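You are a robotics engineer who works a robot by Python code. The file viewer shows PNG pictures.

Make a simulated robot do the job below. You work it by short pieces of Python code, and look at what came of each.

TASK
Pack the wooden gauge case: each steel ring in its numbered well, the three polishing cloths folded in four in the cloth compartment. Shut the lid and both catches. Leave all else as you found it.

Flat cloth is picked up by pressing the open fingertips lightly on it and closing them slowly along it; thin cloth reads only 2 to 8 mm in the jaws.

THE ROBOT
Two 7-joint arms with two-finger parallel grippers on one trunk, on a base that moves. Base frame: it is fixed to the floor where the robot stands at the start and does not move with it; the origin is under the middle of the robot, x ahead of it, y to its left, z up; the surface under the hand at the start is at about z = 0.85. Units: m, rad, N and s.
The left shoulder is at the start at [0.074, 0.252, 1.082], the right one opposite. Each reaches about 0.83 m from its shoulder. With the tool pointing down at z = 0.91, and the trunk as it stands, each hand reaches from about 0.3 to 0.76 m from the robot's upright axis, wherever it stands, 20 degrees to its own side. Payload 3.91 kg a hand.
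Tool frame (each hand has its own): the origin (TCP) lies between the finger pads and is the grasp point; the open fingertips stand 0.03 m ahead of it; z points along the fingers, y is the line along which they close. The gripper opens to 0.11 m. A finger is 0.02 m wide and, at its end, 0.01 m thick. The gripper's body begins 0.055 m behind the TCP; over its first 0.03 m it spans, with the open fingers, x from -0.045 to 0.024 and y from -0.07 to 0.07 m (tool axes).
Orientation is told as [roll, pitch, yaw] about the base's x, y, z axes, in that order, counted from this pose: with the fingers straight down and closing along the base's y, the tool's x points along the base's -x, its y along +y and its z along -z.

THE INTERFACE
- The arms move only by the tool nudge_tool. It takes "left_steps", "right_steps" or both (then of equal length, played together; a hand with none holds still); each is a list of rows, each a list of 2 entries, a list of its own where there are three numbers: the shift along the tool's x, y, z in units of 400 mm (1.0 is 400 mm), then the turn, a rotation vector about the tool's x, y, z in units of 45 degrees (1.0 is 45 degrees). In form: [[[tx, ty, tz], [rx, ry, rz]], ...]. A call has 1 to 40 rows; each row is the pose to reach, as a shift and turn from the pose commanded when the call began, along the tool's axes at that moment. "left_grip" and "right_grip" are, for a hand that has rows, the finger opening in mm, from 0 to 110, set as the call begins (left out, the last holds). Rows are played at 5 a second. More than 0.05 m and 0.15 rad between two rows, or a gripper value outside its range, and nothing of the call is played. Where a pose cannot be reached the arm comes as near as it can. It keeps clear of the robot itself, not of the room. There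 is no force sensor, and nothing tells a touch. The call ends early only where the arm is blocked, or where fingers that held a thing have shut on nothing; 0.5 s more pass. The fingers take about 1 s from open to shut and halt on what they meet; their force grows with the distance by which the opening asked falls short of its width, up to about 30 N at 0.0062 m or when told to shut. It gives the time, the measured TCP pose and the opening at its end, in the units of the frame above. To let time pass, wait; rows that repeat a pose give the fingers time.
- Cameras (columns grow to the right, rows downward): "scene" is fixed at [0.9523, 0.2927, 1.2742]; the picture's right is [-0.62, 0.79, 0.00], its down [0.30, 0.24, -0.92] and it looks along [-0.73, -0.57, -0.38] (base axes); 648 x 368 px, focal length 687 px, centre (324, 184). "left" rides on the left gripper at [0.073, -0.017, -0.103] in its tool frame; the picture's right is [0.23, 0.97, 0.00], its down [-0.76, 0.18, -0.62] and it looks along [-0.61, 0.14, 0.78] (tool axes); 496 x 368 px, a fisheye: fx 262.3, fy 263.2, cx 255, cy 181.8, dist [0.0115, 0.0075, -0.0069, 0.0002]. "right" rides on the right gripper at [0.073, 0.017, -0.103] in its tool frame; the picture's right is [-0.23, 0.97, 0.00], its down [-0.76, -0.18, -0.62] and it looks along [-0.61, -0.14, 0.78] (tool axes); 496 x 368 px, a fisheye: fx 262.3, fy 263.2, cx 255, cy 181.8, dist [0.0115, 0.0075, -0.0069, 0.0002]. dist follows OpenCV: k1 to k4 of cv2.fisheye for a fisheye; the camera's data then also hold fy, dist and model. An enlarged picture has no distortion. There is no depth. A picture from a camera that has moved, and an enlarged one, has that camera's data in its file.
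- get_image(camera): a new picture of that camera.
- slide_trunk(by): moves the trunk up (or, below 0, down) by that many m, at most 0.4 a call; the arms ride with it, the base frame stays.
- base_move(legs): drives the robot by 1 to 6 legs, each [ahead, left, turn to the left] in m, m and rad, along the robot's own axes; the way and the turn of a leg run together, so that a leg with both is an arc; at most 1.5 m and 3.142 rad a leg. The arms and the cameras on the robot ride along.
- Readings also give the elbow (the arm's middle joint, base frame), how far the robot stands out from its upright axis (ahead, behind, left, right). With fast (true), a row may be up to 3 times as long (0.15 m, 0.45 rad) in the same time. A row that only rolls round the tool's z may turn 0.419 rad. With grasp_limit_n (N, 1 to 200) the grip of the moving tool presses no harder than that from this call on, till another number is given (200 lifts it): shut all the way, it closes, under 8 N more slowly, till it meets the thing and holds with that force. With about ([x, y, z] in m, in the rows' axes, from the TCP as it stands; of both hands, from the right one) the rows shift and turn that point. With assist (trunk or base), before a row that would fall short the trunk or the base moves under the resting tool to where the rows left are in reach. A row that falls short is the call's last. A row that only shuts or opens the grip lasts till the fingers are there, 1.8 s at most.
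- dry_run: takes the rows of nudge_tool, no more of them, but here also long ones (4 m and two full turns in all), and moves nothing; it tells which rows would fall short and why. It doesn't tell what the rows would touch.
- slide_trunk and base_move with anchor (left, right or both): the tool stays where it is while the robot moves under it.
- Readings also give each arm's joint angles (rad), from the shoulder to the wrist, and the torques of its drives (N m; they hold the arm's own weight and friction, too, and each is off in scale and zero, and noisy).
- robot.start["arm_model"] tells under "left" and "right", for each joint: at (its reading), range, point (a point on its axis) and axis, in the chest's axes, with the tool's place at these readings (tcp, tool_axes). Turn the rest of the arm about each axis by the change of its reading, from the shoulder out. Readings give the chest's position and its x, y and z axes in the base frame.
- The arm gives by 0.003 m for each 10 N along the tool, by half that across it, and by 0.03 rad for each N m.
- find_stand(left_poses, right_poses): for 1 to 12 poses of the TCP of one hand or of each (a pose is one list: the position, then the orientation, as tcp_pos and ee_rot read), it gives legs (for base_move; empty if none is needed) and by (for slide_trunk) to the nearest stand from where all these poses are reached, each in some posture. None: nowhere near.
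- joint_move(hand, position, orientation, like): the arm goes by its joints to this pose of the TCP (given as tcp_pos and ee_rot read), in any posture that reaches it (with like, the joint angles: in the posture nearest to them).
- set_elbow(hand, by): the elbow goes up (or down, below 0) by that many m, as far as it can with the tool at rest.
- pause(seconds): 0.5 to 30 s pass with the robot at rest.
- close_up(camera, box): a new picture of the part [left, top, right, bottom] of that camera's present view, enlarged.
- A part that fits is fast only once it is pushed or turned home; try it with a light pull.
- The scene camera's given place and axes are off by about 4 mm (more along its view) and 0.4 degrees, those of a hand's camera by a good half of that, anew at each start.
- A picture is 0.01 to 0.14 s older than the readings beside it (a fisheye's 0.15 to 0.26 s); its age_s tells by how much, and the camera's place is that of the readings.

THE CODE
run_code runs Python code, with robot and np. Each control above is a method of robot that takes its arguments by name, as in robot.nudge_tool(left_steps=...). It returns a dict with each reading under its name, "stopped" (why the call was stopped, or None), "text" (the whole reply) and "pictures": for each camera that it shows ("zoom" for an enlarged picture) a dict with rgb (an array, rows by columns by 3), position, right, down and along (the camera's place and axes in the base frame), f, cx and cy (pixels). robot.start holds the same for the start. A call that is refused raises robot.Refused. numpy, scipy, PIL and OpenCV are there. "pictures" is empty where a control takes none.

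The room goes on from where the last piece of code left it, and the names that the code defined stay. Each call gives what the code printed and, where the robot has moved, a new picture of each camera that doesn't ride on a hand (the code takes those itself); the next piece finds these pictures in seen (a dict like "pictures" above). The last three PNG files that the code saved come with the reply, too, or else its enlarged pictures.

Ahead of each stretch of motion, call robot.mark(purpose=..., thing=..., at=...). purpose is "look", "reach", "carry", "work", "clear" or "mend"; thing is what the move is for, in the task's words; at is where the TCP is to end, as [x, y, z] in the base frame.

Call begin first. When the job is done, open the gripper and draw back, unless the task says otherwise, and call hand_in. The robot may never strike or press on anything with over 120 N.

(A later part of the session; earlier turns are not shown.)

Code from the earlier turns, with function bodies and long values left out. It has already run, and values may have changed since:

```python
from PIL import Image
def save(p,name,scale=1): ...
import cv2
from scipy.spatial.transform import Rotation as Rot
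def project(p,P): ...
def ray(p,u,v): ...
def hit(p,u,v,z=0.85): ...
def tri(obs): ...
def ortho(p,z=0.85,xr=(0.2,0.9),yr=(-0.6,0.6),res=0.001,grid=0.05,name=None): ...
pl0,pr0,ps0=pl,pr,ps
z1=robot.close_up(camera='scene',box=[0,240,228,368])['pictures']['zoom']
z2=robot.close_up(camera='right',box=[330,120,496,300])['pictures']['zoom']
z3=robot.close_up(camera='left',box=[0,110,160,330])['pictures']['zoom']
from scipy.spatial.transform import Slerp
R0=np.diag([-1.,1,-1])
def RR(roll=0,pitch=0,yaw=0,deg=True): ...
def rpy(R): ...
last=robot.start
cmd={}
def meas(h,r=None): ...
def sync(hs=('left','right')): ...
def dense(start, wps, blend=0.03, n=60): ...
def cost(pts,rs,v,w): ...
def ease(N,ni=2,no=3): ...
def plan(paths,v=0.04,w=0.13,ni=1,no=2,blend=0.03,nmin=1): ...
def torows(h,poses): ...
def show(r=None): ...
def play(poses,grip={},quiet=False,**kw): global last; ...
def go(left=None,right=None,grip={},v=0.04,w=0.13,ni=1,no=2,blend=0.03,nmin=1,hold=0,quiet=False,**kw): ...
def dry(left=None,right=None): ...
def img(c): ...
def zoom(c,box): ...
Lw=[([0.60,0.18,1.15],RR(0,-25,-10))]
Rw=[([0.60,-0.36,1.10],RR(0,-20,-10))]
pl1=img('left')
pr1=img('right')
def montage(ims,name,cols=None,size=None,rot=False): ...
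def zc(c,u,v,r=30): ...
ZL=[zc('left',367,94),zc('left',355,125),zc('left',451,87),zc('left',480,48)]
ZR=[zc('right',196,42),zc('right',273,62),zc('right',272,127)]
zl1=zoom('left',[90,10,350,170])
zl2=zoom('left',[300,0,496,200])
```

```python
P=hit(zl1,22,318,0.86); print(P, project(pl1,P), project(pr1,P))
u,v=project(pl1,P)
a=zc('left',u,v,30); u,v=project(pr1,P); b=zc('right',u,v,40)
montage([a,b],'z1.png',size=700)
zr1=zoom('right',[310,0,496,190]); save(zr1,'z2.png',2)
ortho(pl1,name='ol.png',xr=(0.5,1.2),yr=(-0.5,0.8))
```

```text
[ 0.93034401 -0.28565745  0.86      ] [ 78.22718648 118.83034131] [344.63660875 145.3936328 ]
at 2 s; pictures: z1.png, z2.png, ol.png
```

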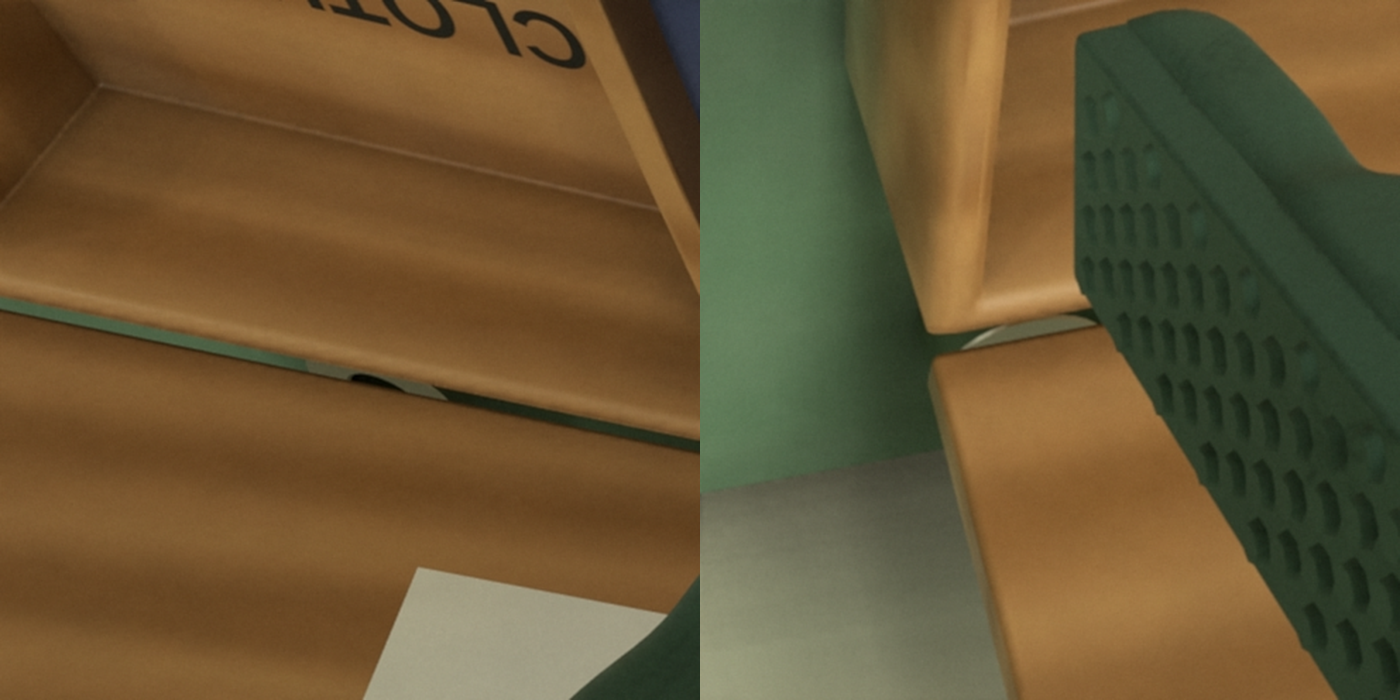

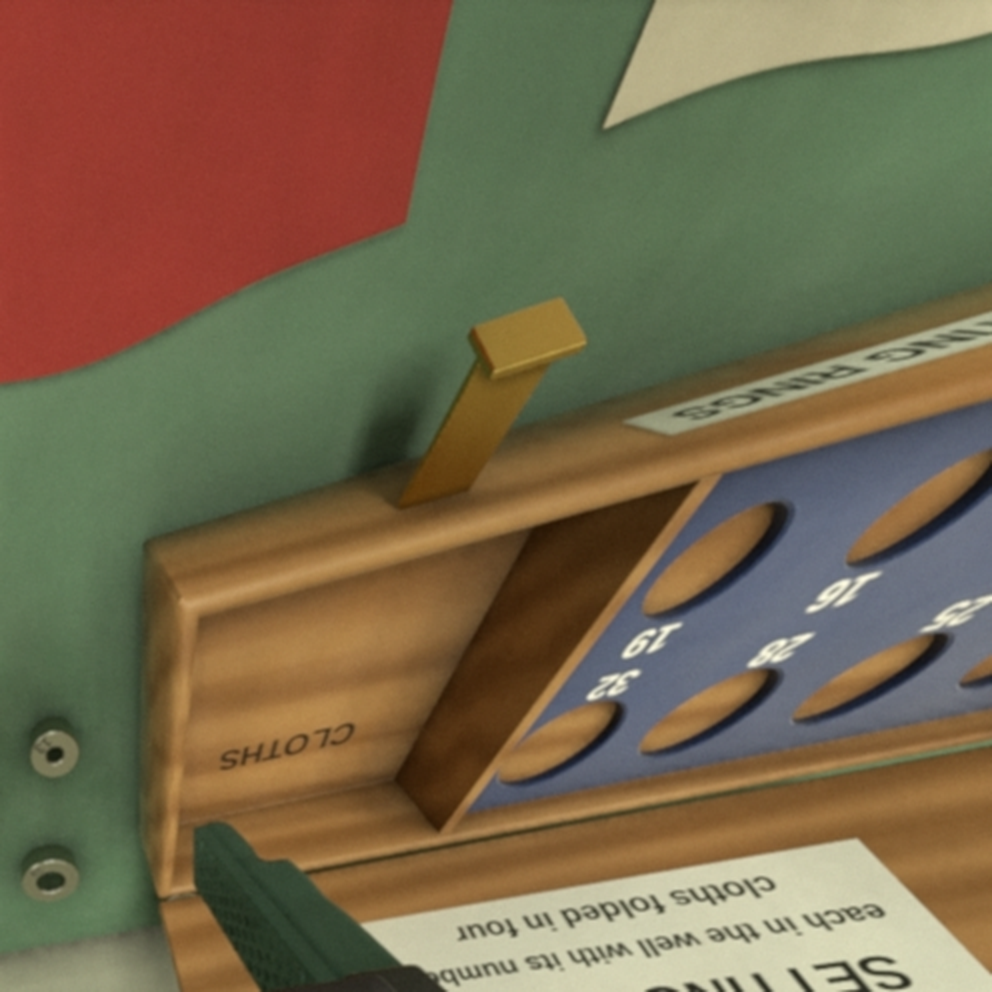

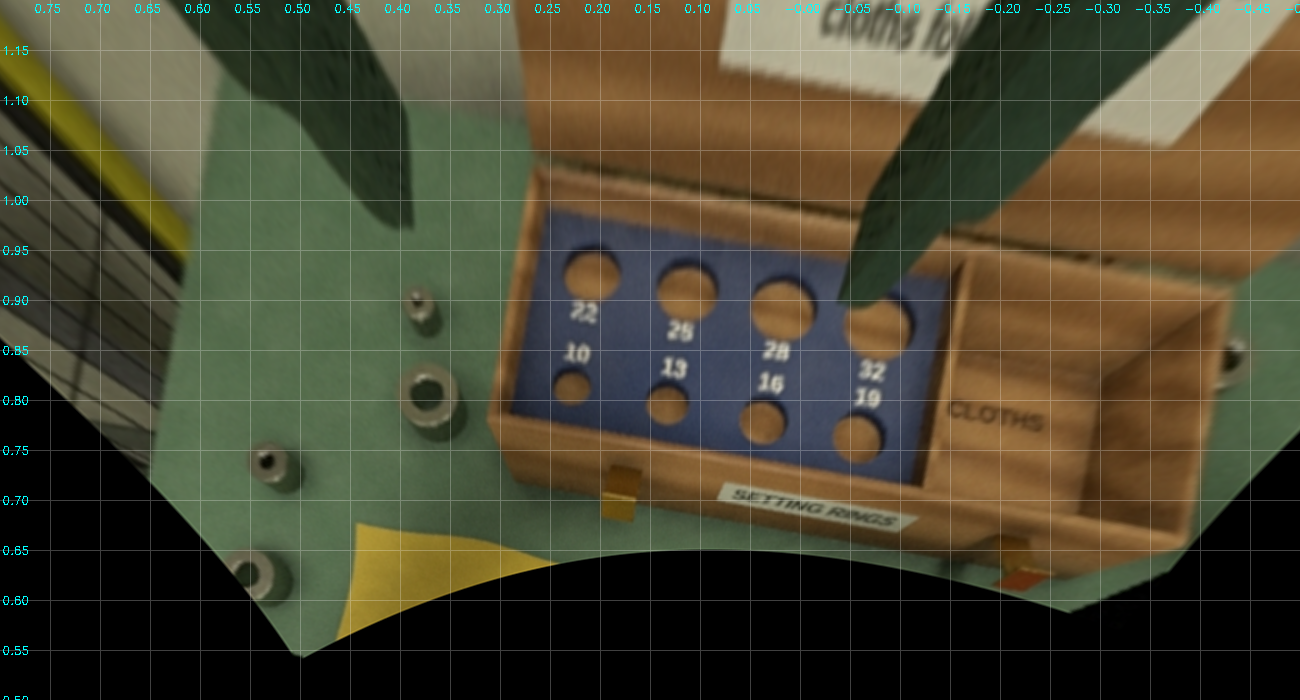

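```python
def T(name,*obs):
    X,e=tri(obs); print(name,np.round(X,4),e); return X
T('FR top',(pl1,3.5,38.5),(zr1,183/2,600/2))
T('BR top',(pl1,40,112.5),(zr1,162/2,895/2))
T('div F',(zl1,73/2,335/2),(zr1,710/2,478/2))
T('div B',(zl1,222/2,652/2),(zr1,445/2,832/2))
T('lid TR',(pl1,9,205),(z3,133/1.5,668/1.5))
T('note corner',(zl1,563/2,815/2),(zr1,858/2,839/2))
T('w19',(zl1,258/2,445/2),(zr1,718/2,560/2))
T('w28',(zl1,447/2,630/2),(zr1,710/2,712/2))
T('w25',(zl1,585/2,660/2),(zr1,872/2,678/2))
T('r22',(pr0,475/2,376/2),(pr1,392/2,88/2),(z3,160/1.5,88/1.5))
T('r13',(pr1,547/2,127/2),(z3,332/1.5,188/1.5))
T('r28',(pr1,544/2,258/2),(z3,334/1.5,284/1.5))
T('r25',(pl0,870/2,424/2),(zl2,666/2,602/2))
T('beige corner',(zl1,624/2,148/2),(pl0,535/2,354/2))
T('red corner',(zr1,406/2,222/2),(z1,856/1.5,474/1.5),(z3,566/1.5,74/1.5))
T('red corner2',(pr0,463/2,223/2),(z1,417/1.5,93/1.5))
T('beige corner2',(zr1,604/2,129/2),(z2,364/1.5,48/1.5),(ps0,254,367))
T('FR top scene',(z1,365/1.5,140/1.5),(zr1,183/2,600/2),(z3,340/1.5,163/1.5))
T('catch',(z1,732/1.5,243/1.5),(zr1,492/2,375/2))
T('catch',(z1,797/1.5,293/1.5),(zr1,585/2,340/2))
T('catch',(z1,835/1.5,360/1.5),(zr1,563/2,298/2))
print(hit(a,375/700*496,385/700*496,0.875),hit(b,350/700*496,330/700*496,0.875))
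```

```text
FR top [ 0.6224 -0.2699  0.9171] [array([-0.4, -2.3]), array([0.9, 5.4])]
BR top [ 0.8256 -0.3073  0.9218] [array([ 0.1, -1.1]), array([0.3, 1.4])]
div F [ 0.6653 -0.0632  0.9217] [array([-1. , -4.2]), array([-0.8,  4.2])]
div B [ 0.8536 -0.0956  0.9191] [array([ 0. , -0.4]), array([0.1, 0.3])]
lid TR [ 0.872  -0.3244  1.1296] [array([-0.1,  0.3]), array([ 0.9, -0.9])]
note corner [0.9056 0.1183 0.9796] [array([-0. ,  0.3]), array([-0. , -0.3])]
w19 [ 0.7171 -0.0186  0.9067] [array([-0.2, -2.6]), array([-0.3,  2.5])]
w28 [0.8263 0.0454 0.9073] [array([ 0.1, -1.2]), array([0.1, 1.1])]
w25 [0.8392 0.1257 0.9087] [array([ 0.1, -0.8]), array([0. , 0.7])]
r22 [ 0.6284 -0.4337  0.8638] [array([0.7, 1. ]), array([0.4, 1.2]), array([-0.7, -3.3])]
r13 [ 0.6997 -0.3553  0.8648] [array([0.6, 0.8]), array([-0.3, -1.2])]
r28 [ 0.8212 -0.4012  0.866 ] [array([0.5, 0.9]), array([ 0. , -1.3])]
r25 [0.6275 0.5572 0.8455] [array([ 0.4, -0. ]), array([-1.2,  0.3])]
beige corner [0.6271 0.1406 0.838 ] [array([ 0., -0.]), array([0., 0.])]
red corner [ 0.5651 -0.1663  0.8474] [array([-4.9, 11.3]), array([13.9, -0.9]), array([-1.5, -0.4])]
red corner2 [ 0.5153 -0.4158  0.8436] [array([-1.7,  3.2]), array([10.8,  3.1])]
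beige corner2 [ 0.5645 -0.1043  0.8526] [array([ 4.7, -8.5]), array([ 3.1, -1.3]), array([-4.4,  1.5])]
FR top scene [ 0.6184 -0.2732  0.9239] [array([11.5,  3.5]), array([-1.1,  5.6]), array([-2. , -0.5])]
catch [ 0.5943 -0.1687  0.9259] [array([11.8, -2.4]), array([-6.3,  9. ])]
catch [ 0.5982 -0.1421  0.9256] [array([13.2, -3.4]), array([-8.4, 10.6])]
catch [ 0.5912 -0.1399  0.9056] [array([12.7, -3.5]), array([-7.8, 10.6])]
[ 0.91216263 -0.27406588  0.875     ] [ 0.8956722  -0.28071067  0.875     ]
at 2 s; pictures: none, as the robot has not moved
```

```python
def fs(left=None,right=None):
    a={}
    if left: a['left_poses']=[list(map(float,p))+list(map(float,rpy(Q))) for p,Q in left]
    if right: a['right_poses']=[list(map(float,p))+list(map(float,rpy(Q))) for p,Q in right]
    r=robot.find_stand(**a); return r['text']
for pit in (0,-15,-30,-45):
    print(pit,'L',fs(left=[([0.855,0.205,0.935],RR(0,pit,-10)),([0.88,0.38,0.88],RR(0,pit,-10)),([0.81,-0.04,0.935],RR(0,pit,-10))]))
    print(pit,'R',fs(right=[([0.82,-0.40,0.88],RR(0,pit,-10)),([0.855,0.205,0.935],RR(0,pit,-10))]))
print(fs(right=[([0.905,-0.278,0.875],RR(0,-50,70))]))
print(hit(ps0,340,212,0.0),hit(ps0,450,272,0.0),hit(ps0,420,285,0.0))
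zs=zoom('scene',[400,100,648,368]); save(zs,'z1.png',1.5)
```

```text
0 L legs: [[0.225, 0.0, 0.0], [0.0, 0.0, -0.262]]
by: 0.0
0 R legs: [[0.225, 0.225, 0.0], [0.0, 0.0, 0.262]]
by: 0.0
-15 L legs: [[0.225, 0.0, 0.0], [0.0, 0.0, -0.262]]
by: 0.0
-15 R legs: [[0.15, 0.075, 0.0], [0.0, 0.0, 0.524]]
by: 0.0
-30 L legs: [[0.225, 0.0, 0.0]]
by: 0.0
-30 R legs: [[0.15, 0.15, 0.0], [0.0, 0.0, 0.524]]
by: 0.0
-45 L legs: [[0.225, 0.0, 0.0]]
by: 0.0
-45 R legs: [[0.15, 0.075, 0.0], [0.0, 0.0, 0.524]]
by: 0.0
legs: [[0.225, 0.0, 0.0]]
by: 0.0
[-1.26298759 -1.35796847  0.        ] [-1.09058851 -0.71794898  0.        ] [-0.9410874  -0.75736656  0.        ]
at 2 s; pictures: scene, z1.png
```

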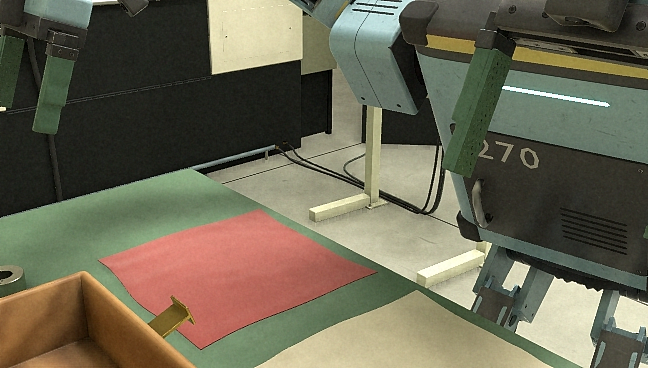

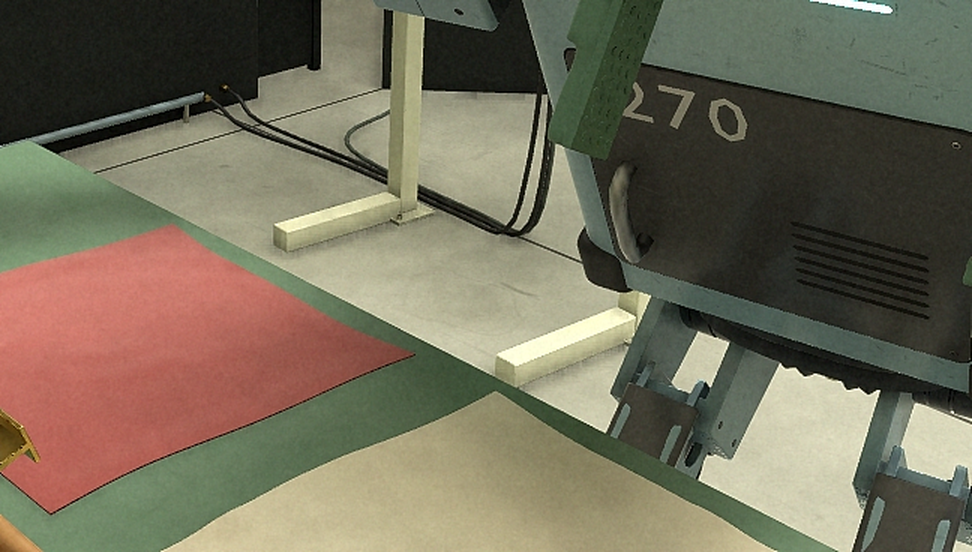

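```python
print(dry(left=[([0.855,0.205,0.935],RR(0,-20,-10))]))
print(dry(left=[([0.80,0.205,0.935],RR(0,-20,-10))]))
print(dry(left=[([0.75,0.205,0.935],RR(0,-20,-10))]))
print(dry(left=[([0.72,0.205,0.935],RR(0,0,-10))]))
AM=robot.start['arm_model']
def chest(r=None):
    r=r or last
    return np.array(r['chest position'],float),np.array(r['chest axes'],float).T
def fk(h,q,ch=None,full=False):
    m=AM[h]; Rm=np.eye(3); t=np.zeros(3); pts=[]; axs=[]
    for i in range(7):
        a=np.array(m['axis'][i]); a=a/np.linalg.norm(a); p=np.array(m['point'][i])
        pts.append(Rm@p+t); axs.append(Rm@a)
        Ri=Rot.from_rotvec(a*(q[i]-m['at'][i])).as_matrix()
        t=Rm@(p-Ri@p)+t; Rm=Rm@Ri
    cp,cR=ch or chest()
    P=cR@(Rm@np.array(m['tcp'])+t)+cp; Q=cR@Rm@np.array(m['tool_axes']).T
    if full: return P,Q,np.array(pts)@cR.T+cp,np.array(axs)@cR.T
    return P,Q
for h in ('left','right'):
    P,Q,pts,ax=fk(h,last[h+'_joint angles'],full=True); print(h,P,np.degrees(rpy(Q))); print(np.round(pts,3))
print(last['stands out'])
```

```text
left hand would fall short: row 1 (row 1: the arm is stretched; short by 0.101 m and 0.017 rad; no clear posture reaches the last pose from here; it does with the base 0.2 m ahead and 0.0 to the left; with assist the robot looks for a place from which the rows are in reach)
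left hand would fall short: row 1 (row 1: the arm is stretched; short by 0.03 m and 0.0 rad; no clear posture reaches the last pose from here; it does with the base 0.1 m ahead and 0.0 to the left; it does with the tool turned by [-0.087, -0.524, 0.0] rad about the base axes; with assist the robot looks for a place from which the rows are in reach)
every row is in reach
left hand would fall short: row 1 (row 1: the arm is stretched; short by 0.008 m and 0.017 rad; no clear posture reaches the last pose from here; it does with the base 0.1 m ahead and 0.0 to the left; it does with the tool turned by [0.297, -0.436, 0.0] rad about the base axes; with assist the robot looks for a place from which the rows are in reach)
left [0.59984785 0.18111888 1.14939855] [  0.05166214 -24.94184589  -9.69778205]
[[0.074 0.182 1.083]
 [0.074 0.252 1.083]
 [0.15  0.308 1.115]
 [0.342 0.414 1.2  ]
 [0.414 0.356 1.245]
 [0.521 0.194 1.322]
 [0.544 0.191 1.272]]
right [ 0.60049874 -0.35981829  1.09999064] [ -0.2965948  -19.72247766  -9.96830688]
[[ 0.074 -0.182  1.083]
 [ 0.074 -0.252  1.083]
 [ 0.119 -0.319  1.141]
 [ 0.25  -0.461  1.274]
 [ 0.35  -0.439  1.288]
 [ 0.538 -0.348  1.279]
 [ 0.556 -0.351  1.227]]
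[0.63, 0.31, 0.49, 0.54]
at 2 s; pictures: scene
```

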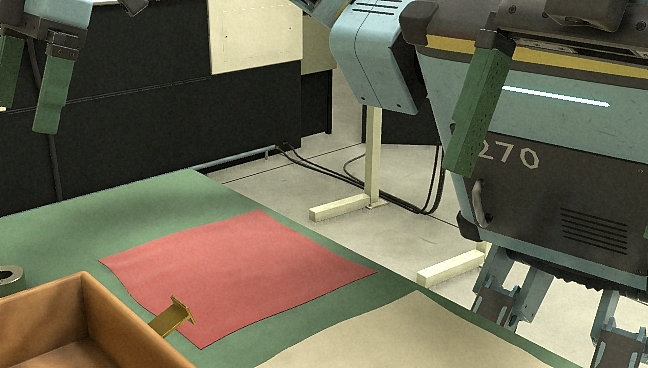

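```python
def draw(p,polys,scale=2,col=(255,0,0),pts=False):
    im=cv2.resize(p['rgb'],None,fx=scale,fy=scale,interpolation=cv2.INTER_CUBIC)
    for P in polys:
        uv=(project(p,np.array(P,float))+0.0)*scale
        if pts:
            for a in uv.reshape(-1,2): cv2.circle(im,(int(a[0]),int(a[1])),3,col,1)
        else: cv2.polylines(im,[np.clip(uv,-3e4,3e4).astype(np.int32)],False,col,1,cv2.LINE_AA)
    return im
def fingerpolys(h,r=None):
    r=r or last
    P,Q=meas(h,r); w=r[h+'_gripper_width']; out=[]
    for s in (-1,1):
        L=np.array([[0.01,s*w/2,-0.04],[0.01,s*w/2,0.03],[-0.01,s*w/2,0.03],[-0.01,s*w/2,-0.04]]); out.append(L@Q.T+P)
        L=np.array([[0.01,s*w/2,0.03],[0.01,s*(w/2+0.01),0.03],[0.01,s*(w/2+0.01),0.0]]); out.append(L@Q.T+P)
    return out
ims=[];FZ={}
for h in ('left','right'):
    p=img(h); fp=fingerpolys(h)
    for k in (0,2):
        u,v=project(p,(fp[k][1]+fp[k][2])/2); z=zc(h,u,v+8,36); FZ[h,k]=z
        ims.append(draw(z,fp,1.4))
montage(ims,'z1.png',cols=2)
```

```text
at 2 s; pictures: z1.png
```

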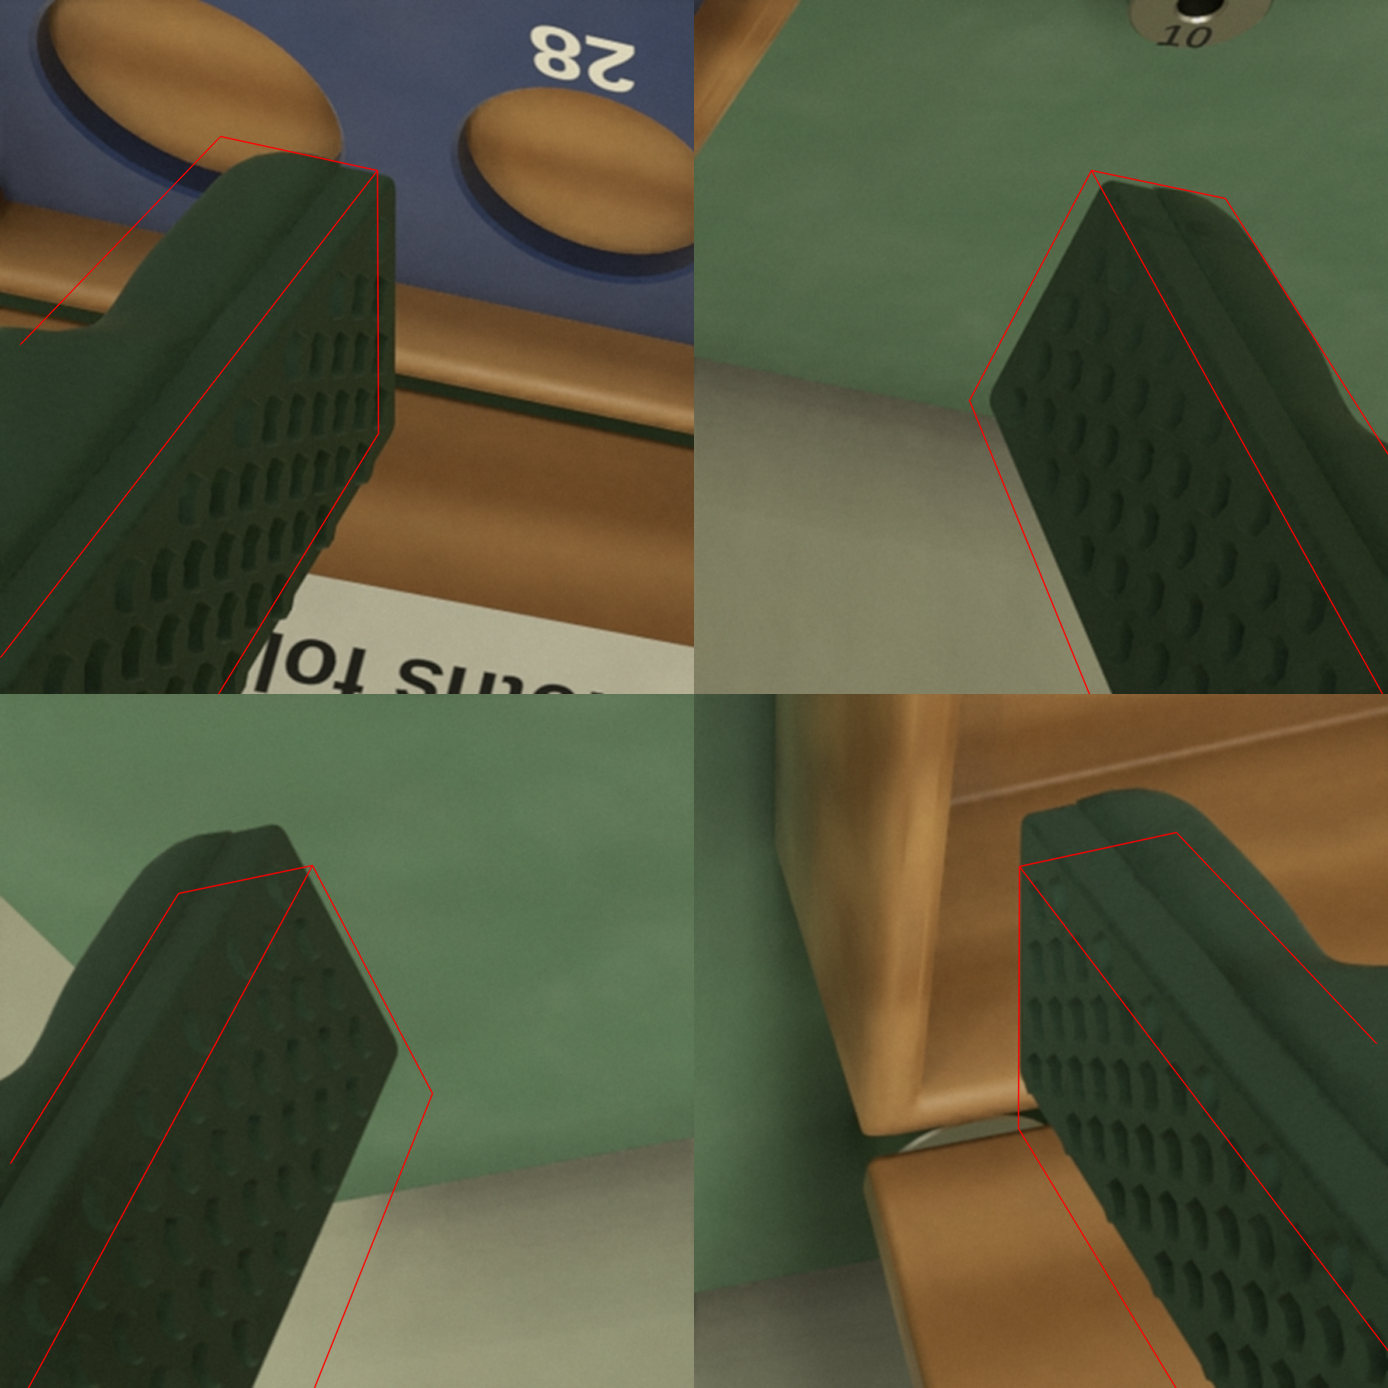

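```python
from scipy.optimize import least_squares
CAL={c:np.zeros(6) for c in ('left','right','scene')}
def cor(p,c=None,x=None):
    c=c or p['cam']; x=CAL[c] if x is None else x
    raw=p.get('raw',p)
    B=np.stack([raw['right'],raw['down'],raw['along']],1); U,_,Vt=np.linalg.svd(B); B=U@Vt
    B2=B@Rot.from_rotvec(x[3:]).as_matrix()
    q=dict(raw); q.update(position=np.array(raw['position'])+B@x[:3],right=B2[:,0],down=B2[:,1],along=B2[:,2],raw=raw,cam=c)
    return q
for p in (pl0,pl1,z3,zl1,zl2,a,FZ['left',0],FZ['left',2],*ZL): p['cam']='left'
for p in (pr0,pr1,z2,zr1,b,FZ['right',0],FZ['right',2],*ZR): p['cam']='right'
for p in (ps0,z1,zs): p['cam']='scene'
def img(c):
    p=robot.get_image(camera=c)['pictures'][c]; p['cam']=c; return cor(p)
def zoom(c,box):
    p=robot.close_up(camera=c,box=[int(round(b)) for b in box])['pictures']['zoom']; p['cam']=c; return cor(p)
KN=[] # known 3D points: (pic,u,v,X,sigma px)
for h,k,s,pts in (('left',0,-1,[(396,176),(396,432)]),('left',2,1,[(413,178),(294,401)]),('right',0,-1,[(280,129),(399,356)]),('right',2,1,[(328,121),(328,389)])):
    P,Q=meas(h)
    for (u,v),x in zip(pts,(0.01,-0.01)):
        KN.append((FZ[h,k],u/1.4,v/1.4,P+Q@np.array([x,s*0.055,0.03]),3.0))
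FE={ # name:(on table?, obs)
'divF':(0,[(zl1,73/2,335/2),(zr1,710/2,478/2)]),
'divB':(0,[(zl1,222/2,652/2),(zr1,445/2,832/2)]),
'note':(0,[(zl1,563/2,815/2),(zr1,858/2,839/2)]),
'w19':(0,[(zl1,258/2,445/2),(zr1,718/2,560/2)]),
'w28':(0,[(zl1,447/2,630/2),(zr1,710/2,712/2)]),
'r22':(0,[(pr0,475/2,376/2),(ZR[0],213/400*496,(635-400)/400*496),(z3,160/1.5,88/1.5)]),
'r13':(0,[(ZR[1],199/400*496,(629-400)/400*496),(z3,332/1.5,188/1.5)]),
'r28':(0,[(ZR[2],200/400*496,(626-400)/400*496),(z3,334/1.5,284/1.5)]),
'r25':(0,[(pl0,870/2,424/2),(zl2,666/2,602/2)]),
'bFL':(1,[(zl1,624/2,148/2),(pl0,535/2,354/2)]),
'yFR':(1,[(zl1,779/2,186/2),(pl0,597/2,373/2)]),
'rFL':(1,[(zr1,406/2,222/2),(z1,856/1.5,474/1.5),(z3,566/1.5,74/1.5),(z2,236/1.5,60/1.5)]),
'rFR':(1,[(pr0,463/2,223/2),(z1,417/1.5,93/1.5)]),
'bFR':(1,[(zr1,604/2,129/2),(z2,364/1.5,48/1.5)]),
'FRtop':(0,[(z1,365/1.5,140/1.5),(zr1,183/2,600/2),(z3,340/1.5,163/1.5)]),
'c1':(0,[(z1,732/1.5,243/1.5),(zr1,492/2,375/2)]),
'c2':(0,[(z1,797/1.5,293/1.5),(zr1,585/2,340/2),(z2,372/1.5,190/1.5)]),
'c3':(0,[(z1,835/1.5,360/1.5),(zr1,563/2,298/2),(z2,351/1.5,151/1.5)]),
}
def BA():
    names=list(FE); X0=np.concatenate([tri([(cor(p),u,v) for p,u,v in FE[n][1]])[0] for n in names])
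    cams=['left','right','scene']
    def res(x):
        C={c:x[6*i:6*i+6] for i,c in enumerate(cams)}; zt=x[18]; X=x[19:].reshape(-1,3); r=[]; cache={}
        def cp(p):
            if id(p) not in cache: cache[id(p)]=cor(p,x=C[p['cam']])
            return cache[id(p)]
        for c in cams:
            s=1.7 if c=='scene' else 1
            r+=list(C[c][:3]/(0.0025*s))+list(C[c][3:]/(0.0045*s))
        r.append((zt-0.85)/0.01)
        for p,u,v,P,s in KN: r+=list((project(cp(p),P)-[u,v])/s)
        for n,P in zip(names,X):
            if FE[n][0]: r.append((P[2]-zt-0.001)/0.0005)
            for p,u,v in FE[n][1]:
                s=np.hypot(0.6,p['f']*0.003); r+=list((project(cp(p),P)-[u,v])/s)
        return np.array(r)
    o=least_squares(res,np.concatenate([CAL[c] for c in cams]+[[0.85],X0]),loss='soft_l1',x_scale=0.003)
    for i,c in enumerate(cams): CAL[c]=o.x[6*i:6*i+6]; print(c,np.round(CAL[c][:3]*1000,1),np.round(np.degrees(CAL[c][3:]),2))
    print('zt',o.x[18],'rms',np.sqrt(np.mean(o.fun**2)))
    return dict(zip(names,o.x[19:].reshape(-1,3)))
PT=BA()
for n in PT: print(n,np.round(PT[n],4),[np.round(project(cor(p),PT[n])-[u,v],1) for p,u,v in FE[n][1]])
print([np.round(project(cor(p),P)-[u,v],1) for p,u,v,P,s in KN])
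```

```text
left [-1.4 -0.8 -0.3] [-0.22  0.07 -0.03]
right [1.6 1.6 3.1] [-0.36 -0.18 -0.05]
scene [ 1.2  1.4 -0.7] [-0.06  0.24 -0.  ]
zt 0.8443113521179176 rms 0.49066475657994385
divF [ 0.6686 -0.0654  0.9209] [array([ 0.1, -1.8]), array([0.2, 0.7])]
divB [ 0.8575 -0.0981  0.9194] [array([-0.1,  0.8]), array([-0.1, -0.5])]
note [0.9116 0.1168 0.9789] [array([-0.1,  1.2]), array([-0.1, -0.5])]
w19 [ 0.721  -0.021   0.9058] [array([ 0.1, -0.6]), array([0.1, 0.3])]
w28 [0.8312 0.0432 0.9062] [array([-0.,  0.]), array([-0., -0.])]
r22 [ 0.6327 -0.4358  0.8635] [array([-0.2,  0.5]), array([1.9, 0.3]), array([-0. , -1.2])]
r13 [ 0.7049 -0.3574  0.8647] [array([-1.4, -1.7]), array([0.1, 1. ])]
r28 [ 0.8276 -0.4037  0.8667] [array([-1.3, -2.4]), array([0. , 0.9])]
r25 [0.6257 0.5528 0.8497] [array([ 0.4, -0. ]), array([-0.1, -0. ])]
bFL [0.6252 0.1399 0.8453] [array([-0.4, -0.2]), array([0.5, 1.1])]
yFR [0.6322 0.2003 0.8453] [array([-0.3, -0.2]), array([0.4, 0.6])]
rFL [ 0.5669 -0.1652  0.8455] [array([-0.3, -0.3]), array([1.5, 0.9]), array([ 1.5, -0.2]), array([-0.6,  1.3])]
rFR [ 0.516  -0.4127  0.8453] [array([0. , 0.3]), array([ 2.2, -2.7])]
bFR [ 0.5743 -0.1026  0.8453] [array([ 0. , -0.1]), array([-0.1,  0.4])]
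FRtop [ 0.6198 -0.2729  0.9237] [array([-2.9, -0.1]), array([ 0.1, -0. ]), array([-0. , -0.2])]
c1 [ 0.597  -0.1668  0.9244] [array([-1.6,  0.3]), array([ 0., -0.])]
c2 [ 0.6007 -0.1397  0.924 ] [array([ 1.1, -0.1]), array([0., 0.]), array([-0.1,  0.1])]
c3 [ 0.5938 -0.1375  0.9034] [array([0.8, 1.8]), array([-0.3, -0.3]), array([0.6, 1.1])]
[array([ 0.5, -1.3]), array([0.4, 2.9]), array([ 0.2, -2.7]), array([-2.6,  1.6]), array([-0.8, -2.1]), array([4.3, 3.5]), array([ 0.2, -2. ]), array([-1. ,  0.9])]
at 2 s; pictures: none, as the robot has not moved
```

```python
from scipy.ndimage import map_coordinates, gaussian_filter
from scipy.optimize import minimize
YAW=-10.0
def Rz(d): return Rot.from_euler('z',d,degrees=True).as_matrix()
def W(u,v,z): return Rz(YAW)@np.array([u,v,z],float)
def U(P): return np.asarray(P,float)@Rz(YAW)
def circ(c,r,n=72,a0=0,a1=360):
    t=np.radians(np.linspace(a0,a1,n)); return np.array(c)+np.stack([r*np.cos(t),r*np.sin(t),0*t],1)
def samp(im,uv): return np.stack([map_coordinates(im[...,k],[uv[...,1]-0.5,uv[...,0]-0.5],order=1,mode='nearest') for k in range(3)],-1)
def fitcirc(p,c,r,win=0.003,a0=0,a1=360,it=3,fixr=False,sig=1.0):
    im=gaussian_filter(p['rgb'].astype(float),(sig,sig,0)); c=np.array(c,float)
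    t=np.radians(np.linspace(a0,a1,90)); e=np.stack([np.cos(t),np.sin(t),0*t],1)
    for k in range(it):
        d=np.linspace(-win,win,61); P=c+e[:,None,:]*(r+d)[None,:,None]
        S=samp(im,project(p,P)); g=np.linalg.norm(np.gradient(S,axis=1),axis=-1)
        j=g.argmax(1); E=P[np.arange(len(t)),j]
        f=lambda x:(np.hypot(E[:,0]-x[0],E[:,1]-x[1])-(r if fixr else x[2]))
        o=least_squares(f,[c[0],c[1],r],loss='cauchy',f_scale=0.0003); c[:2]=o.x[:2]; r=r if fixr else o.x[2]; win=max(win*0.6,0.0012)
    return c,r,np.median(np.abs(o.fun))
def zat(c,P,r=30):
    u,v=project(img(c),P); return zc(c,u,v,r)
RING={}; ims=[]
for n,p,(u,v),r in ((32,ZL[0],(189,234),0.028),(10,ZL[1],(195,231),0.015),(16,ZL[2],(170,239),0.02),(25,ZL[3],(297,204),0.025),(22,ZR[0],(213,232),0.023),(13,ZR[1],(199,227),0.018),(28,ZR[2],(200,226),0.026)):
    p=cor(p); c=hit(p,u*1.24,v*1.24,0.866); c,r,e=fitcirc(p,c,r,0.004); ci,ri,ei=fitcirc(p,c,n/2000,0.002)
    RING[n]=(c,r); print(n,np.round(c,4),np.round(U(c),4),'OD',round(2000*r,1),'ID',round(2000*ri,1),np.round((ci-c)*1000,1),round(e*1000,2))
    ims.append(draw(p,[circ(c,r),circ(ci,ri),circ(c-[0,0,0.021],r)],1))
montage(ims,'z1.png',cols=4,size=400)
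WELL={}; ims=[]; q=cor(zl1)
for n,(u,v) in {10:(770,570),13:(611,532),16:(441,488),19:(257,445),22:(716,692),25:(584,660),28:(446,630),32:(298,596)}.items():
    c=hit(q,u/2,v/2,0.907); p=zat('left',c,25); r=(RING[n][1] if n in RING else 0.021)+0.001
    c,r,e=fitcirc(p,c,r,0.003,a0=100,a1=260); WELL[n]=(c,r); print('well',n,np.round(U(c),4),round(2000*r,1),round(e*1000,2))
    ims.append(draw(p,[circ(c,r)],1))
montage(ims,'z2.png',cols=4,size=400)
```

```text
32 [0.7949 0.3665 0.866 ] [0.7192 0.4989 0.866 ] OD 58.7 ID 32.5 [-0.8 -0.6  0. ] 0.25
10 [0.8833 0.3753 0.866 ] [0.8047 0.523  0.866 ] OD 30.7 ID 9.8 [0.1 0.1 0. ] 0.22
16 [0.7294 0.5193 0.866 ] [0.6282 0.638  0.866 ] OD 39.4 ID 15.8 [-0.1 -0.1  0. ] 0.19
25 [0.6206 0.5376 0.866 ] [0.5178 0.6372 0.866 ] OD 51.2 ID 25.1 [-0.2 -0.2  0. ] 0.25
22 [ 0.6316 -0.4351  0.866 ] [ 0.6975 -0.3188  0.866 ] OD 47.4 ID 22.6 [-0.1  0.1  0. ] 0.14
13 [ 0.7045 -0.3572  0.866 ] [ 0.7558 -0.2295  0.866 ] OD 35.0 ID 13.4 [-0.2  0.2  0. ] 0.18
28 [ 0.8289 -0.4036  0.866 ] [ 0.8864 -0.2535  0.866 ] OD 56.1 ID 28.5 [-0.2  0.   0. ] 0.16
well 10 [0.7151 0.3513 0.907 ] 32.1 0.08
well 13 [0.7148 0.2688 0.907 ] 35.9 0.05
well 16 [0.7148 0.1866 0.907 ] 40.1 0.05
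well 19 [0.7144 0.1043 0.907 ] 43.6 0.06
well 22 [0.8128 0.3516 0.907 ] 48.4 0.07
well 25 [0.8124 0.2689 0.907 ] 52.2 0.08
well 28 [0.8121 0.1864 0.907 ] 56.2 0.1
well 32 [0.8117 0.1039 0.907 ] 59.7 0.09
at 2 s; pictures: z1.png, z2.png
```

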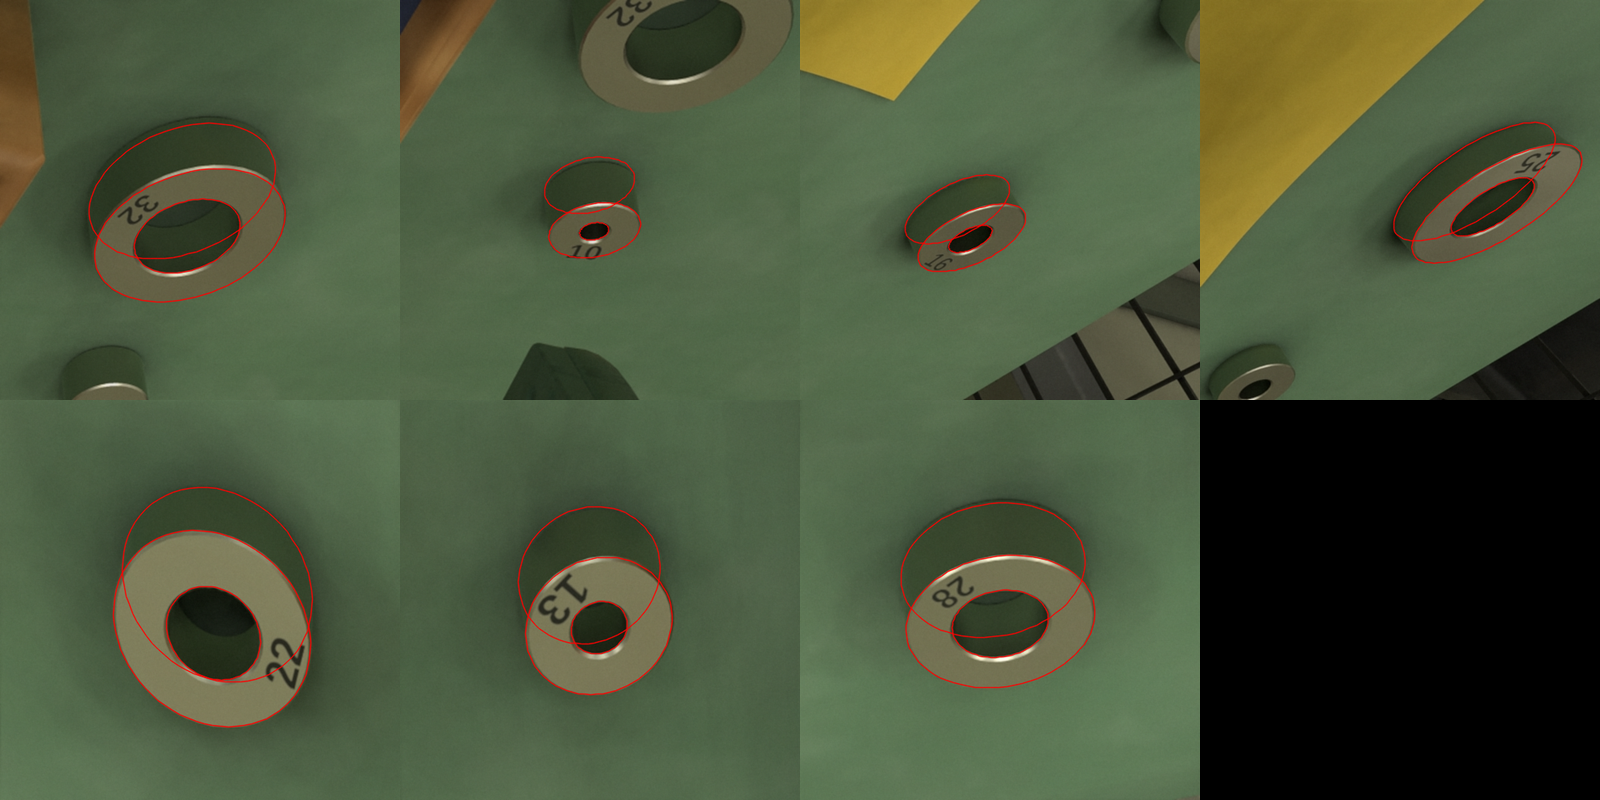

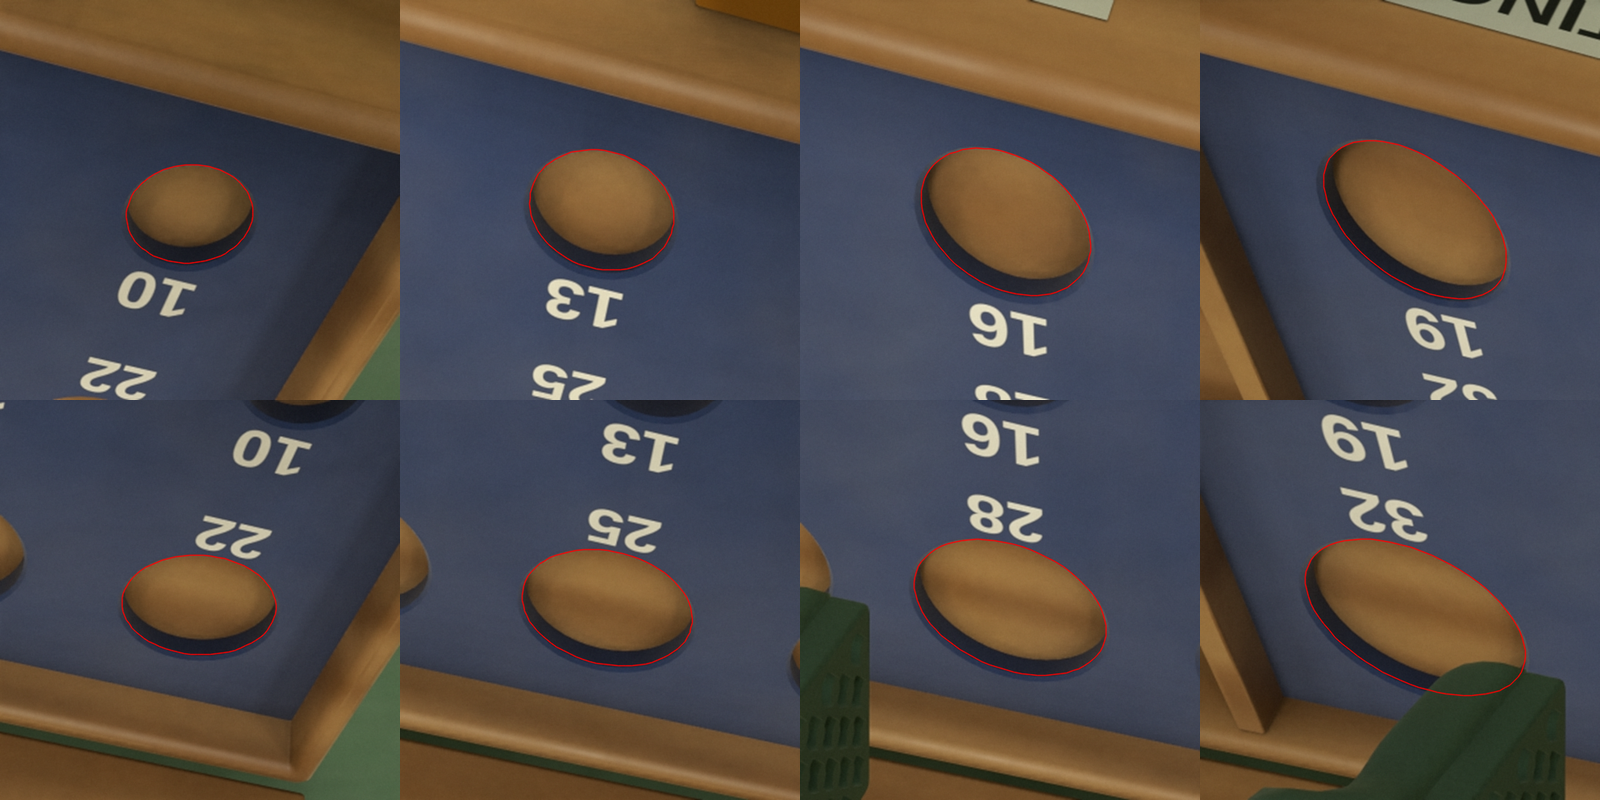

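```python
def ik(h,P,Q,q0,ch=None,it=60,margin=0.06):
    lo,hi=np.array(AM[h]['range']).T; lo=lo+margin; hi=hi-margin; q=np.clip(np.array(q0,float),lo,hi)
    def f(q):
        p,R=fk(h,q,ch); return np.concatenate([(p-P),0.2*Rot.from_matrix(R@Q.T).as_rotvec(),0.0005*(q-q0)])
    o=least_squares(f,np.clip(q,lo+1e-6,hi-1e-6),bounds=(lo,hi),max_nfev=it)
    return o.x,np.linalg.norm(o.fun[:6])
def TR(pitch=0,yaw=0,roll=0): return RR(roll,pitch,yaw+YAW)   # bench-relative orientation
def emu(stand,P,Q):
    # pose as it would be seen from the present base if the base stood at stand=(u,v,heading rel. bench)
    bx,by,bh=last['robot x, y, heading']; Rb=Rz(np.degrees(bh)); Rs=Rz(stand[2]+YAW); o=W(stand[0],stand[1],0)
    return Rb@Rs.T@(np.array(P)-o)+np.array([bx,by,0]),Rb@Rs.T@Q
def reach(h,stand,items):
    out=[]
    for name,P,Q in items:
        p,R=emu(stand,P,Q); q,e=ik(h,p,R,np.array(last[h+'_joint angles']))
        out.append('%s:%s'%(name,'ok(e%.1f)'%q[3] if e<0.002 else 'X%.0f'%(e*1000)))
    return ' '.join(out)
def wz(n,z): c=WELL[n][0].copy(); c[2]=z; return c
def rz(n,z): c=RING[n][0].copy(); c[2]=z; return c
for st in ((0.15,0.15,0),(0.18,0.12,0),(0.18,0.18,0),(0.2,0.15,0),(0.2,0.2,0),(0.18,0.1,15),(0.18,0.0,20)):
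    t=-25
    print(st,'L',reach('left',st,[('r%d'%n,rz(n,0.885),TR(t,10)) for n in (25,16,32,10)]+[('w%d'%n,wz(n,0.94),TR(t,0)) for n in (25,16,32,10)]))
    print(st,'R',reach('right',st,[('r%d'%n,rz(n,0.885),TR(t,0)) for n in (22,13,28)]+[('w%d'%n,wz(n,0.94),TR(t,35)) for n in (22,13,28,19)]+[('r19',W(0.94,-0.125,0.87),TR(-55,70))]))
```

```text
(0.15, 0.15, 0) L r25:ok(e2.3) r16:ok(e2.0) r32:ok(e1.9) r10:ok(e1.5) w25:ok(e1.4) w16:ok(e1.7) w32:ok(e1.0) w10:ok(e1.9)
(0.15, 0.15, 0) R r22:ok(e1.8) r13:ok(e1.7) r28:ok(e0.9) w22:X262 w13:X165 w28:X136 w19:X42 r19:X64
(0.18, 0.12, 0) L r25:ok(e2.3) r16:ok(e2.0) r32:ok(e2.0) r10:ok(e1.6) w25:ok(e1.6) w16:ok(e1.9) w32:ok(e1.3) w10:ok(e2.0)
(0.18, 0.12, 0) R r22:ok(e1.9) r13:ok(e1.8) r28:ok(e1.1) w22:X277 w13:X182 w28:X145 w19:X55 r19:X43
(0.18, 0.18, 0) L r25:X3 r16:ok(e2.2) r32:ok(e2.0) r10:ok(e1.6) w25:ok(e1.5) w16:ok(e1.7) w32:ok(e1.1) w10:ok(e2.0)
(0.18, 0.18, 0) R r22:ok(e1.8) r13:ok(e1.8) r28:ok(e1.0) w22:X228 w13:X134 w28:X102 w19:X12 r19:X41
(0.2, 0.15, 0) L r25:ok(e2.4) r16:ok(e2.2) r32:ok(e2.1) r10:ok(e1.7) w25:ok(e1.6) w16:ok(e1.9) w32:ok(e1.3) w10:ok(e2.1)
(0.2, 0.15, 0) R r22:ok(e1.9) r13:ok(e1.9) r28:ok(e1.2) w22:X246 w13:X154 w28:X116 w19:X29 r19:X26
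(0.2, 0.2, 0) L r25:X24 r16:ok(e2.3) r32:ok(e2.1) r10:ok(e1.7) w25:ok(e1.6) w16:ok(e1.8) w32:ok(e1.1) w10:ok(e2.1)
(0.2, 0.2, 0) R r22:ok(e1.8) r13:ok(e1.8) r28:ok(e1.1) w22:X205 w13:X115 w28:X80 w19:ok(e2.0) r19:X28
(0.18, 0.1, 15) L r25:ok(e2.1) r16:ok(e1.8) r32:ok(e1.7) r10:ok(e1.2) w25:ok(e1.2) w16:ok(e1.6) w32:ok(e0.9) w10:ok(e1.8)
(0.18, 0.1, 15) R r22:ok(e2.1) r13:ok(e2.1) r28:ok(e1.5) w22:X180 w13:X101 w28:X52 w19:ok(e2.1) r19:ok(e0.9)
(0.18, 0.0, 20) L r25:ok(e1.7) r16:ok(e1.4) r32:ok(e1.4) r10:ok(e0.7) w25:ok(e1.1) w16:ok(e1.6) w32:ok(e1.0) w10:ok(e1.6)
(0.18, 0.0, 20) R r22:ok(e2.3) r13:ok(e2.2) r28:ok(e1.7) w22:X224 w13:X147 w28:X91 w19:X21 r19:ok(e1.2)
at 2 s; pictures: none, as the robot has not moved
```

```python
rng=np.random.default_rng(0)
def allik(h,P,Q,n=24,ch=None):
    lo,hi=np.array(AM[h]['range']).T; S=[]
    for _ in range(n):
        q,e=ik(h,P,Q,rng.uniform(lo,hi),ch,it=40)
        if e<0.002: S.append(q)
    return S
st=(0.2,0.15,0)
for name,P,Q in (('r22',rz(22,0.885),TR(-25,0)),('w13',wz(13,0.94),TR(-25,35)),('w28',wz(28,0.94),TR(-25,35)),('w22',wz(22,0.94),TR(-25,35))):
    p,R=emu(st,P,Q); S=allik('right',p,R); print(name,len(S))
    for q in S[:8]: print('   ',np.round(q,2),'elbow',np.round(fk('right',q,full=True)[2][3],2))
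```

```text
r22 15
    [ 2.89  0.09  2.51  1.94 -1.63 -0.56 -1.83] elbow [ 0.32 -0.3   1.3 ]
    [ 2.63 -0.17  2.21  1.94 -1.4  -0.96 -1.8 ] elbow [ 0.37 -0.22  1.23]
    [-0.67  1.67  1.11  1.94 -1.79  1.07 -2.61] elbow [ 0.14 -0.58  1.09]
    [ 1.17  1.42 -0.62  1.94 -1.88  1.24 -2.65] elbow [ 0.13 -0.58  1.04]
    [ 0.11  2.12 -0.03  1.94 -1.51  0.56 -2.55] elbow [ 0.17 -0.54  1.23]
    [ 0.85  1.22 -0.14  1.94  1.14 -1.46  0.4 ] elbow [ 0.14 -0.56  0.98]
    [ 0.11  2.04  0.03  1.94  1.57 -0.64  0.6 ] elbow [ 0.16 -0.55  1.21]
    [ 0.11  2.09 -0.01  1.94  1.61 -0.59  0.6 ] elbow [ 0.17 -0.54  1.22]
w13 7
    [ 1.48 -0.29 -0.75  1.55  0.4  -1.95  0.41] elbow [ 0.34 -0.14  0.92]
    [ 2.27  0.03 -1.66  1.55  1.38 -1.22  0.97] elbow [ 0.4  -0.23  1.13]
    [ 2.13  0.03 -1.51  1.55  1.24 -1.37  0.93] elbow [ 0.41 -0.23  1.09]
    [ 2.41  0.   -1.82  1.55 -1.63  1.07 -2.15] elbow [ 0.39 -0.22  1.17]
    [ 2.43 -0.   -1.84  1.55 -1.61  1.05 -2.15] elbow [ 0.39 -0.22  1.18]
    [ 2.54 -0.04 -1.97  1.55  1.66 -0.92  0.99] elbow [ 0.38 -0.21  1.21]
    [ 1.48 -0.29 -0.75  1.55  0.4  -1.95  0.41] elbow [ 0.34 -0.14  0.92]
w28 9
    [ 2.41  0.14 -1.92  1.36  1.68 -0.97  0.62] elbow [ 0.4  -0.27  1.17]
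    [ 2.36  0.15 -1.85  1.36 -1.53  1.03 -2.52] elbow [ 0.4  -0.27  1.16]
    [ 1.53 -0.22 -0.49  1.36  0.35 -1.86  0.09] elbow [ 0.36 -0.17  0.93]
    [ 2.31  0.17 -1.78  1.36 -1.59  1.08 -2.52] elbow [ 0.4  -0.28  1.14]
    [ 1.64 -0.07 -0.72  1.36  0.62 -1.77  0.27] elbow [ 0.38 -0.21  0.95]
    [ 1.64 -0.06 -0.73  1.36  0.64 -1.76  0.28] elbow [ 0.38 -0.21  0.95]
    [ 2.03  0.17 -1.37  1.36  1.22 -1.37  0.57] elbow [ 0.41 -0.28  1.06]
    [ 2.43  0.13 -1.96  1.36  1.71 -0.95  0.62] elbow [ 0.39 -0.27  1.18]
w22 0
at 2 s; pictures: none, as the robot has not moved
```

```python
def reach(h,stand,items,seed=(2.2,0.4,-1.5,1.5,1.4,-1.3,0.7)):
    out=[]
    for name,P,Q in items:
        p,R=emu(stand,P,Q); q,e=ik(h,p,R,np.array(seed))
        out.append('%s:%s'%(name,'ok(%.1f)'%q[3] if e<0.002 else 'X%.0f'%(e*1000)))
    return ' '.join(out)
for st in ((0.15,0.2,10),(0.18,0.17,10),(0.18,0.21,10),(0.2,0.17,10),(0.2,0.2,5),(0.2,0.2,0),(0.22,0.2,0),(0.18,0.17,15)):
    t=-25
    print(st,'L',reach('left',st,[('r%d'%n,rz(n,0.885),TR(t,10)) for n in (25,16,32,10)]+[('w%d'%n,wz(n,0.94),TR(t,-10)) for n in (25,16,32,10)]))
    print(st,'R',reach('right',st,[('r%d'%n,rz(n,0.885),TR(t,0)) for n in (22,13,28)]+[('w%d'%n,wz(n,0.94),TR(t,35)) for n in (22,13,28,19)]+[('r19',W(0.94,-0.125,0.87),TR(-55,70)),('r19',W(0.94,-0.125,0.87),TR(-55,90))]))
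```

```text
(0.15, 0.2, 10) L r25:ok(2.3) r16:ok(2.0) r32:ok(1.7) r10:ok(1.3) w25:ok(1.0) w16:ok(1.4) w32:X30 w10:ok(1.7)
(0.15, 0.2, 10) R r22:ok(1.8) r13:ok(1.7) r28:ok(1.0) w22:ok(1.0) w13:ok(1.7) w28:ok(1.5) w19:ok(2.0) r19:X24 r19:X62
(0.18, 0.17, 10) L r25:ok(2.3) r16:ok(2.0) r32:ok(1.8) r10:ok(1.4) w25:ok(1.3) w16:ok(1.6) w32:ok(0.8) w10:ok(1.8)
(0.18, 0.17, 10) R r22:ok(1.9) r13:ok(1.9) r28:ok(1.3) w22:ok(1.0) w13:ok(1.7) w28:ok(1.6) w19:ok(2.1) r19:ok(0.4) r19:X35
(0.18, 0.21, 10) L r25:ok(2.4) r16:ok(2.1) r32:ok(1.8) r10:ok(1.4) w25:ok(1.2) w16:ok(1.5) w32:X21 w10:ok(1.8)
(0.18, 0.21, 10) R r22:ok(1.8) r13:ok(1.8) r28:ok(1.2) w22:ok(1.2) w13:ok(1.8) w28:ok(1.6) w19:ok(2.1) r19:X6 r19:X44
(0.2, 0.17, 10) L r25:ok(2.4) r16:ok(2.1) r32:ok(1.9) r10:ok(1.5) w25:ok(1.4) w16:ok(1.7) w32:ok(0.9) w10:ok(1.9)
(0.2, 0.17, 10) R r22:ok(2.0) r13:ok(2.0) r28:ok(1.4) w22:ok(1.1) w13:ok(1.8) w28:ok(1.6) w19:ok(2.1) r19:ok(0.7) r19:X21
(0.2, 0.2, 5) L r25:X15 r16:ok(2.2) r32:ok(2.0) r10:ok(1.6) w25:ok(1.5) w16:ok(1.7) w32:ok(1.0) w10:ok(2.0)
(0.2, 0.2, 5) R r22:ok(1.9) r13:ok(1.9) r28:ok(1.2) w22:ok(1.1) w13:ok(1.8) w28:ok(1.6) w19:ok(2.1) r19:X2 r19:X40
(0.2, 0.2, 0) L r25:X24 r16:ok(2.3) r32:ok(2.1) r10:ok(1.7) w25:ok(1.6) w16:ok(1.8) w32:ok(1.1) w10:ok(2.1)
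(0.2, 0.2, 0) R r22:ok(1.8) r13:ok(1.8) r28:ok(1.1) w22:ok(0.9) w13:ok(1.7) w28:ok(1.5) w19:ok(2.0) r19:X15 r19:X53
(0.22, 0.2, 0) L r25:X34 r16:ok(2.3) r32:ok(2.2) r10:ok(1.8) w25:ok(1.7) w16:ok(1.9) w32:ok(1.2) w10:ok(2.1)
(0.22, 0.2, 0) R r22:ok(1.9) r13:ok(1.9) r28:ok(1.2) w22:ok(1.1) w13:ok(1.8) w28:ok(1.6) w19:ok(2.1) r19:ok(0.2) r19:X40
(0.18, 0.17, 15) L r25:ok(2.3) r16:ok(1.9) r32:ok(1.7) r10:ok(1.3) w25:ok(1.1) w16:ok(1.5) w32:X23 w10:ok(1.7)
(0.18, 0.17, 15) R r22:ok(2.0) r13:ok(2.0) r28:ok(1.4) w22:ok(1.2) w13:ok(1.8) w28:ok(1.7) w19:ok(2.2) r19:ok(0.7) r19:X23
at 2 s; pictures: none, as the robot has not moved
```

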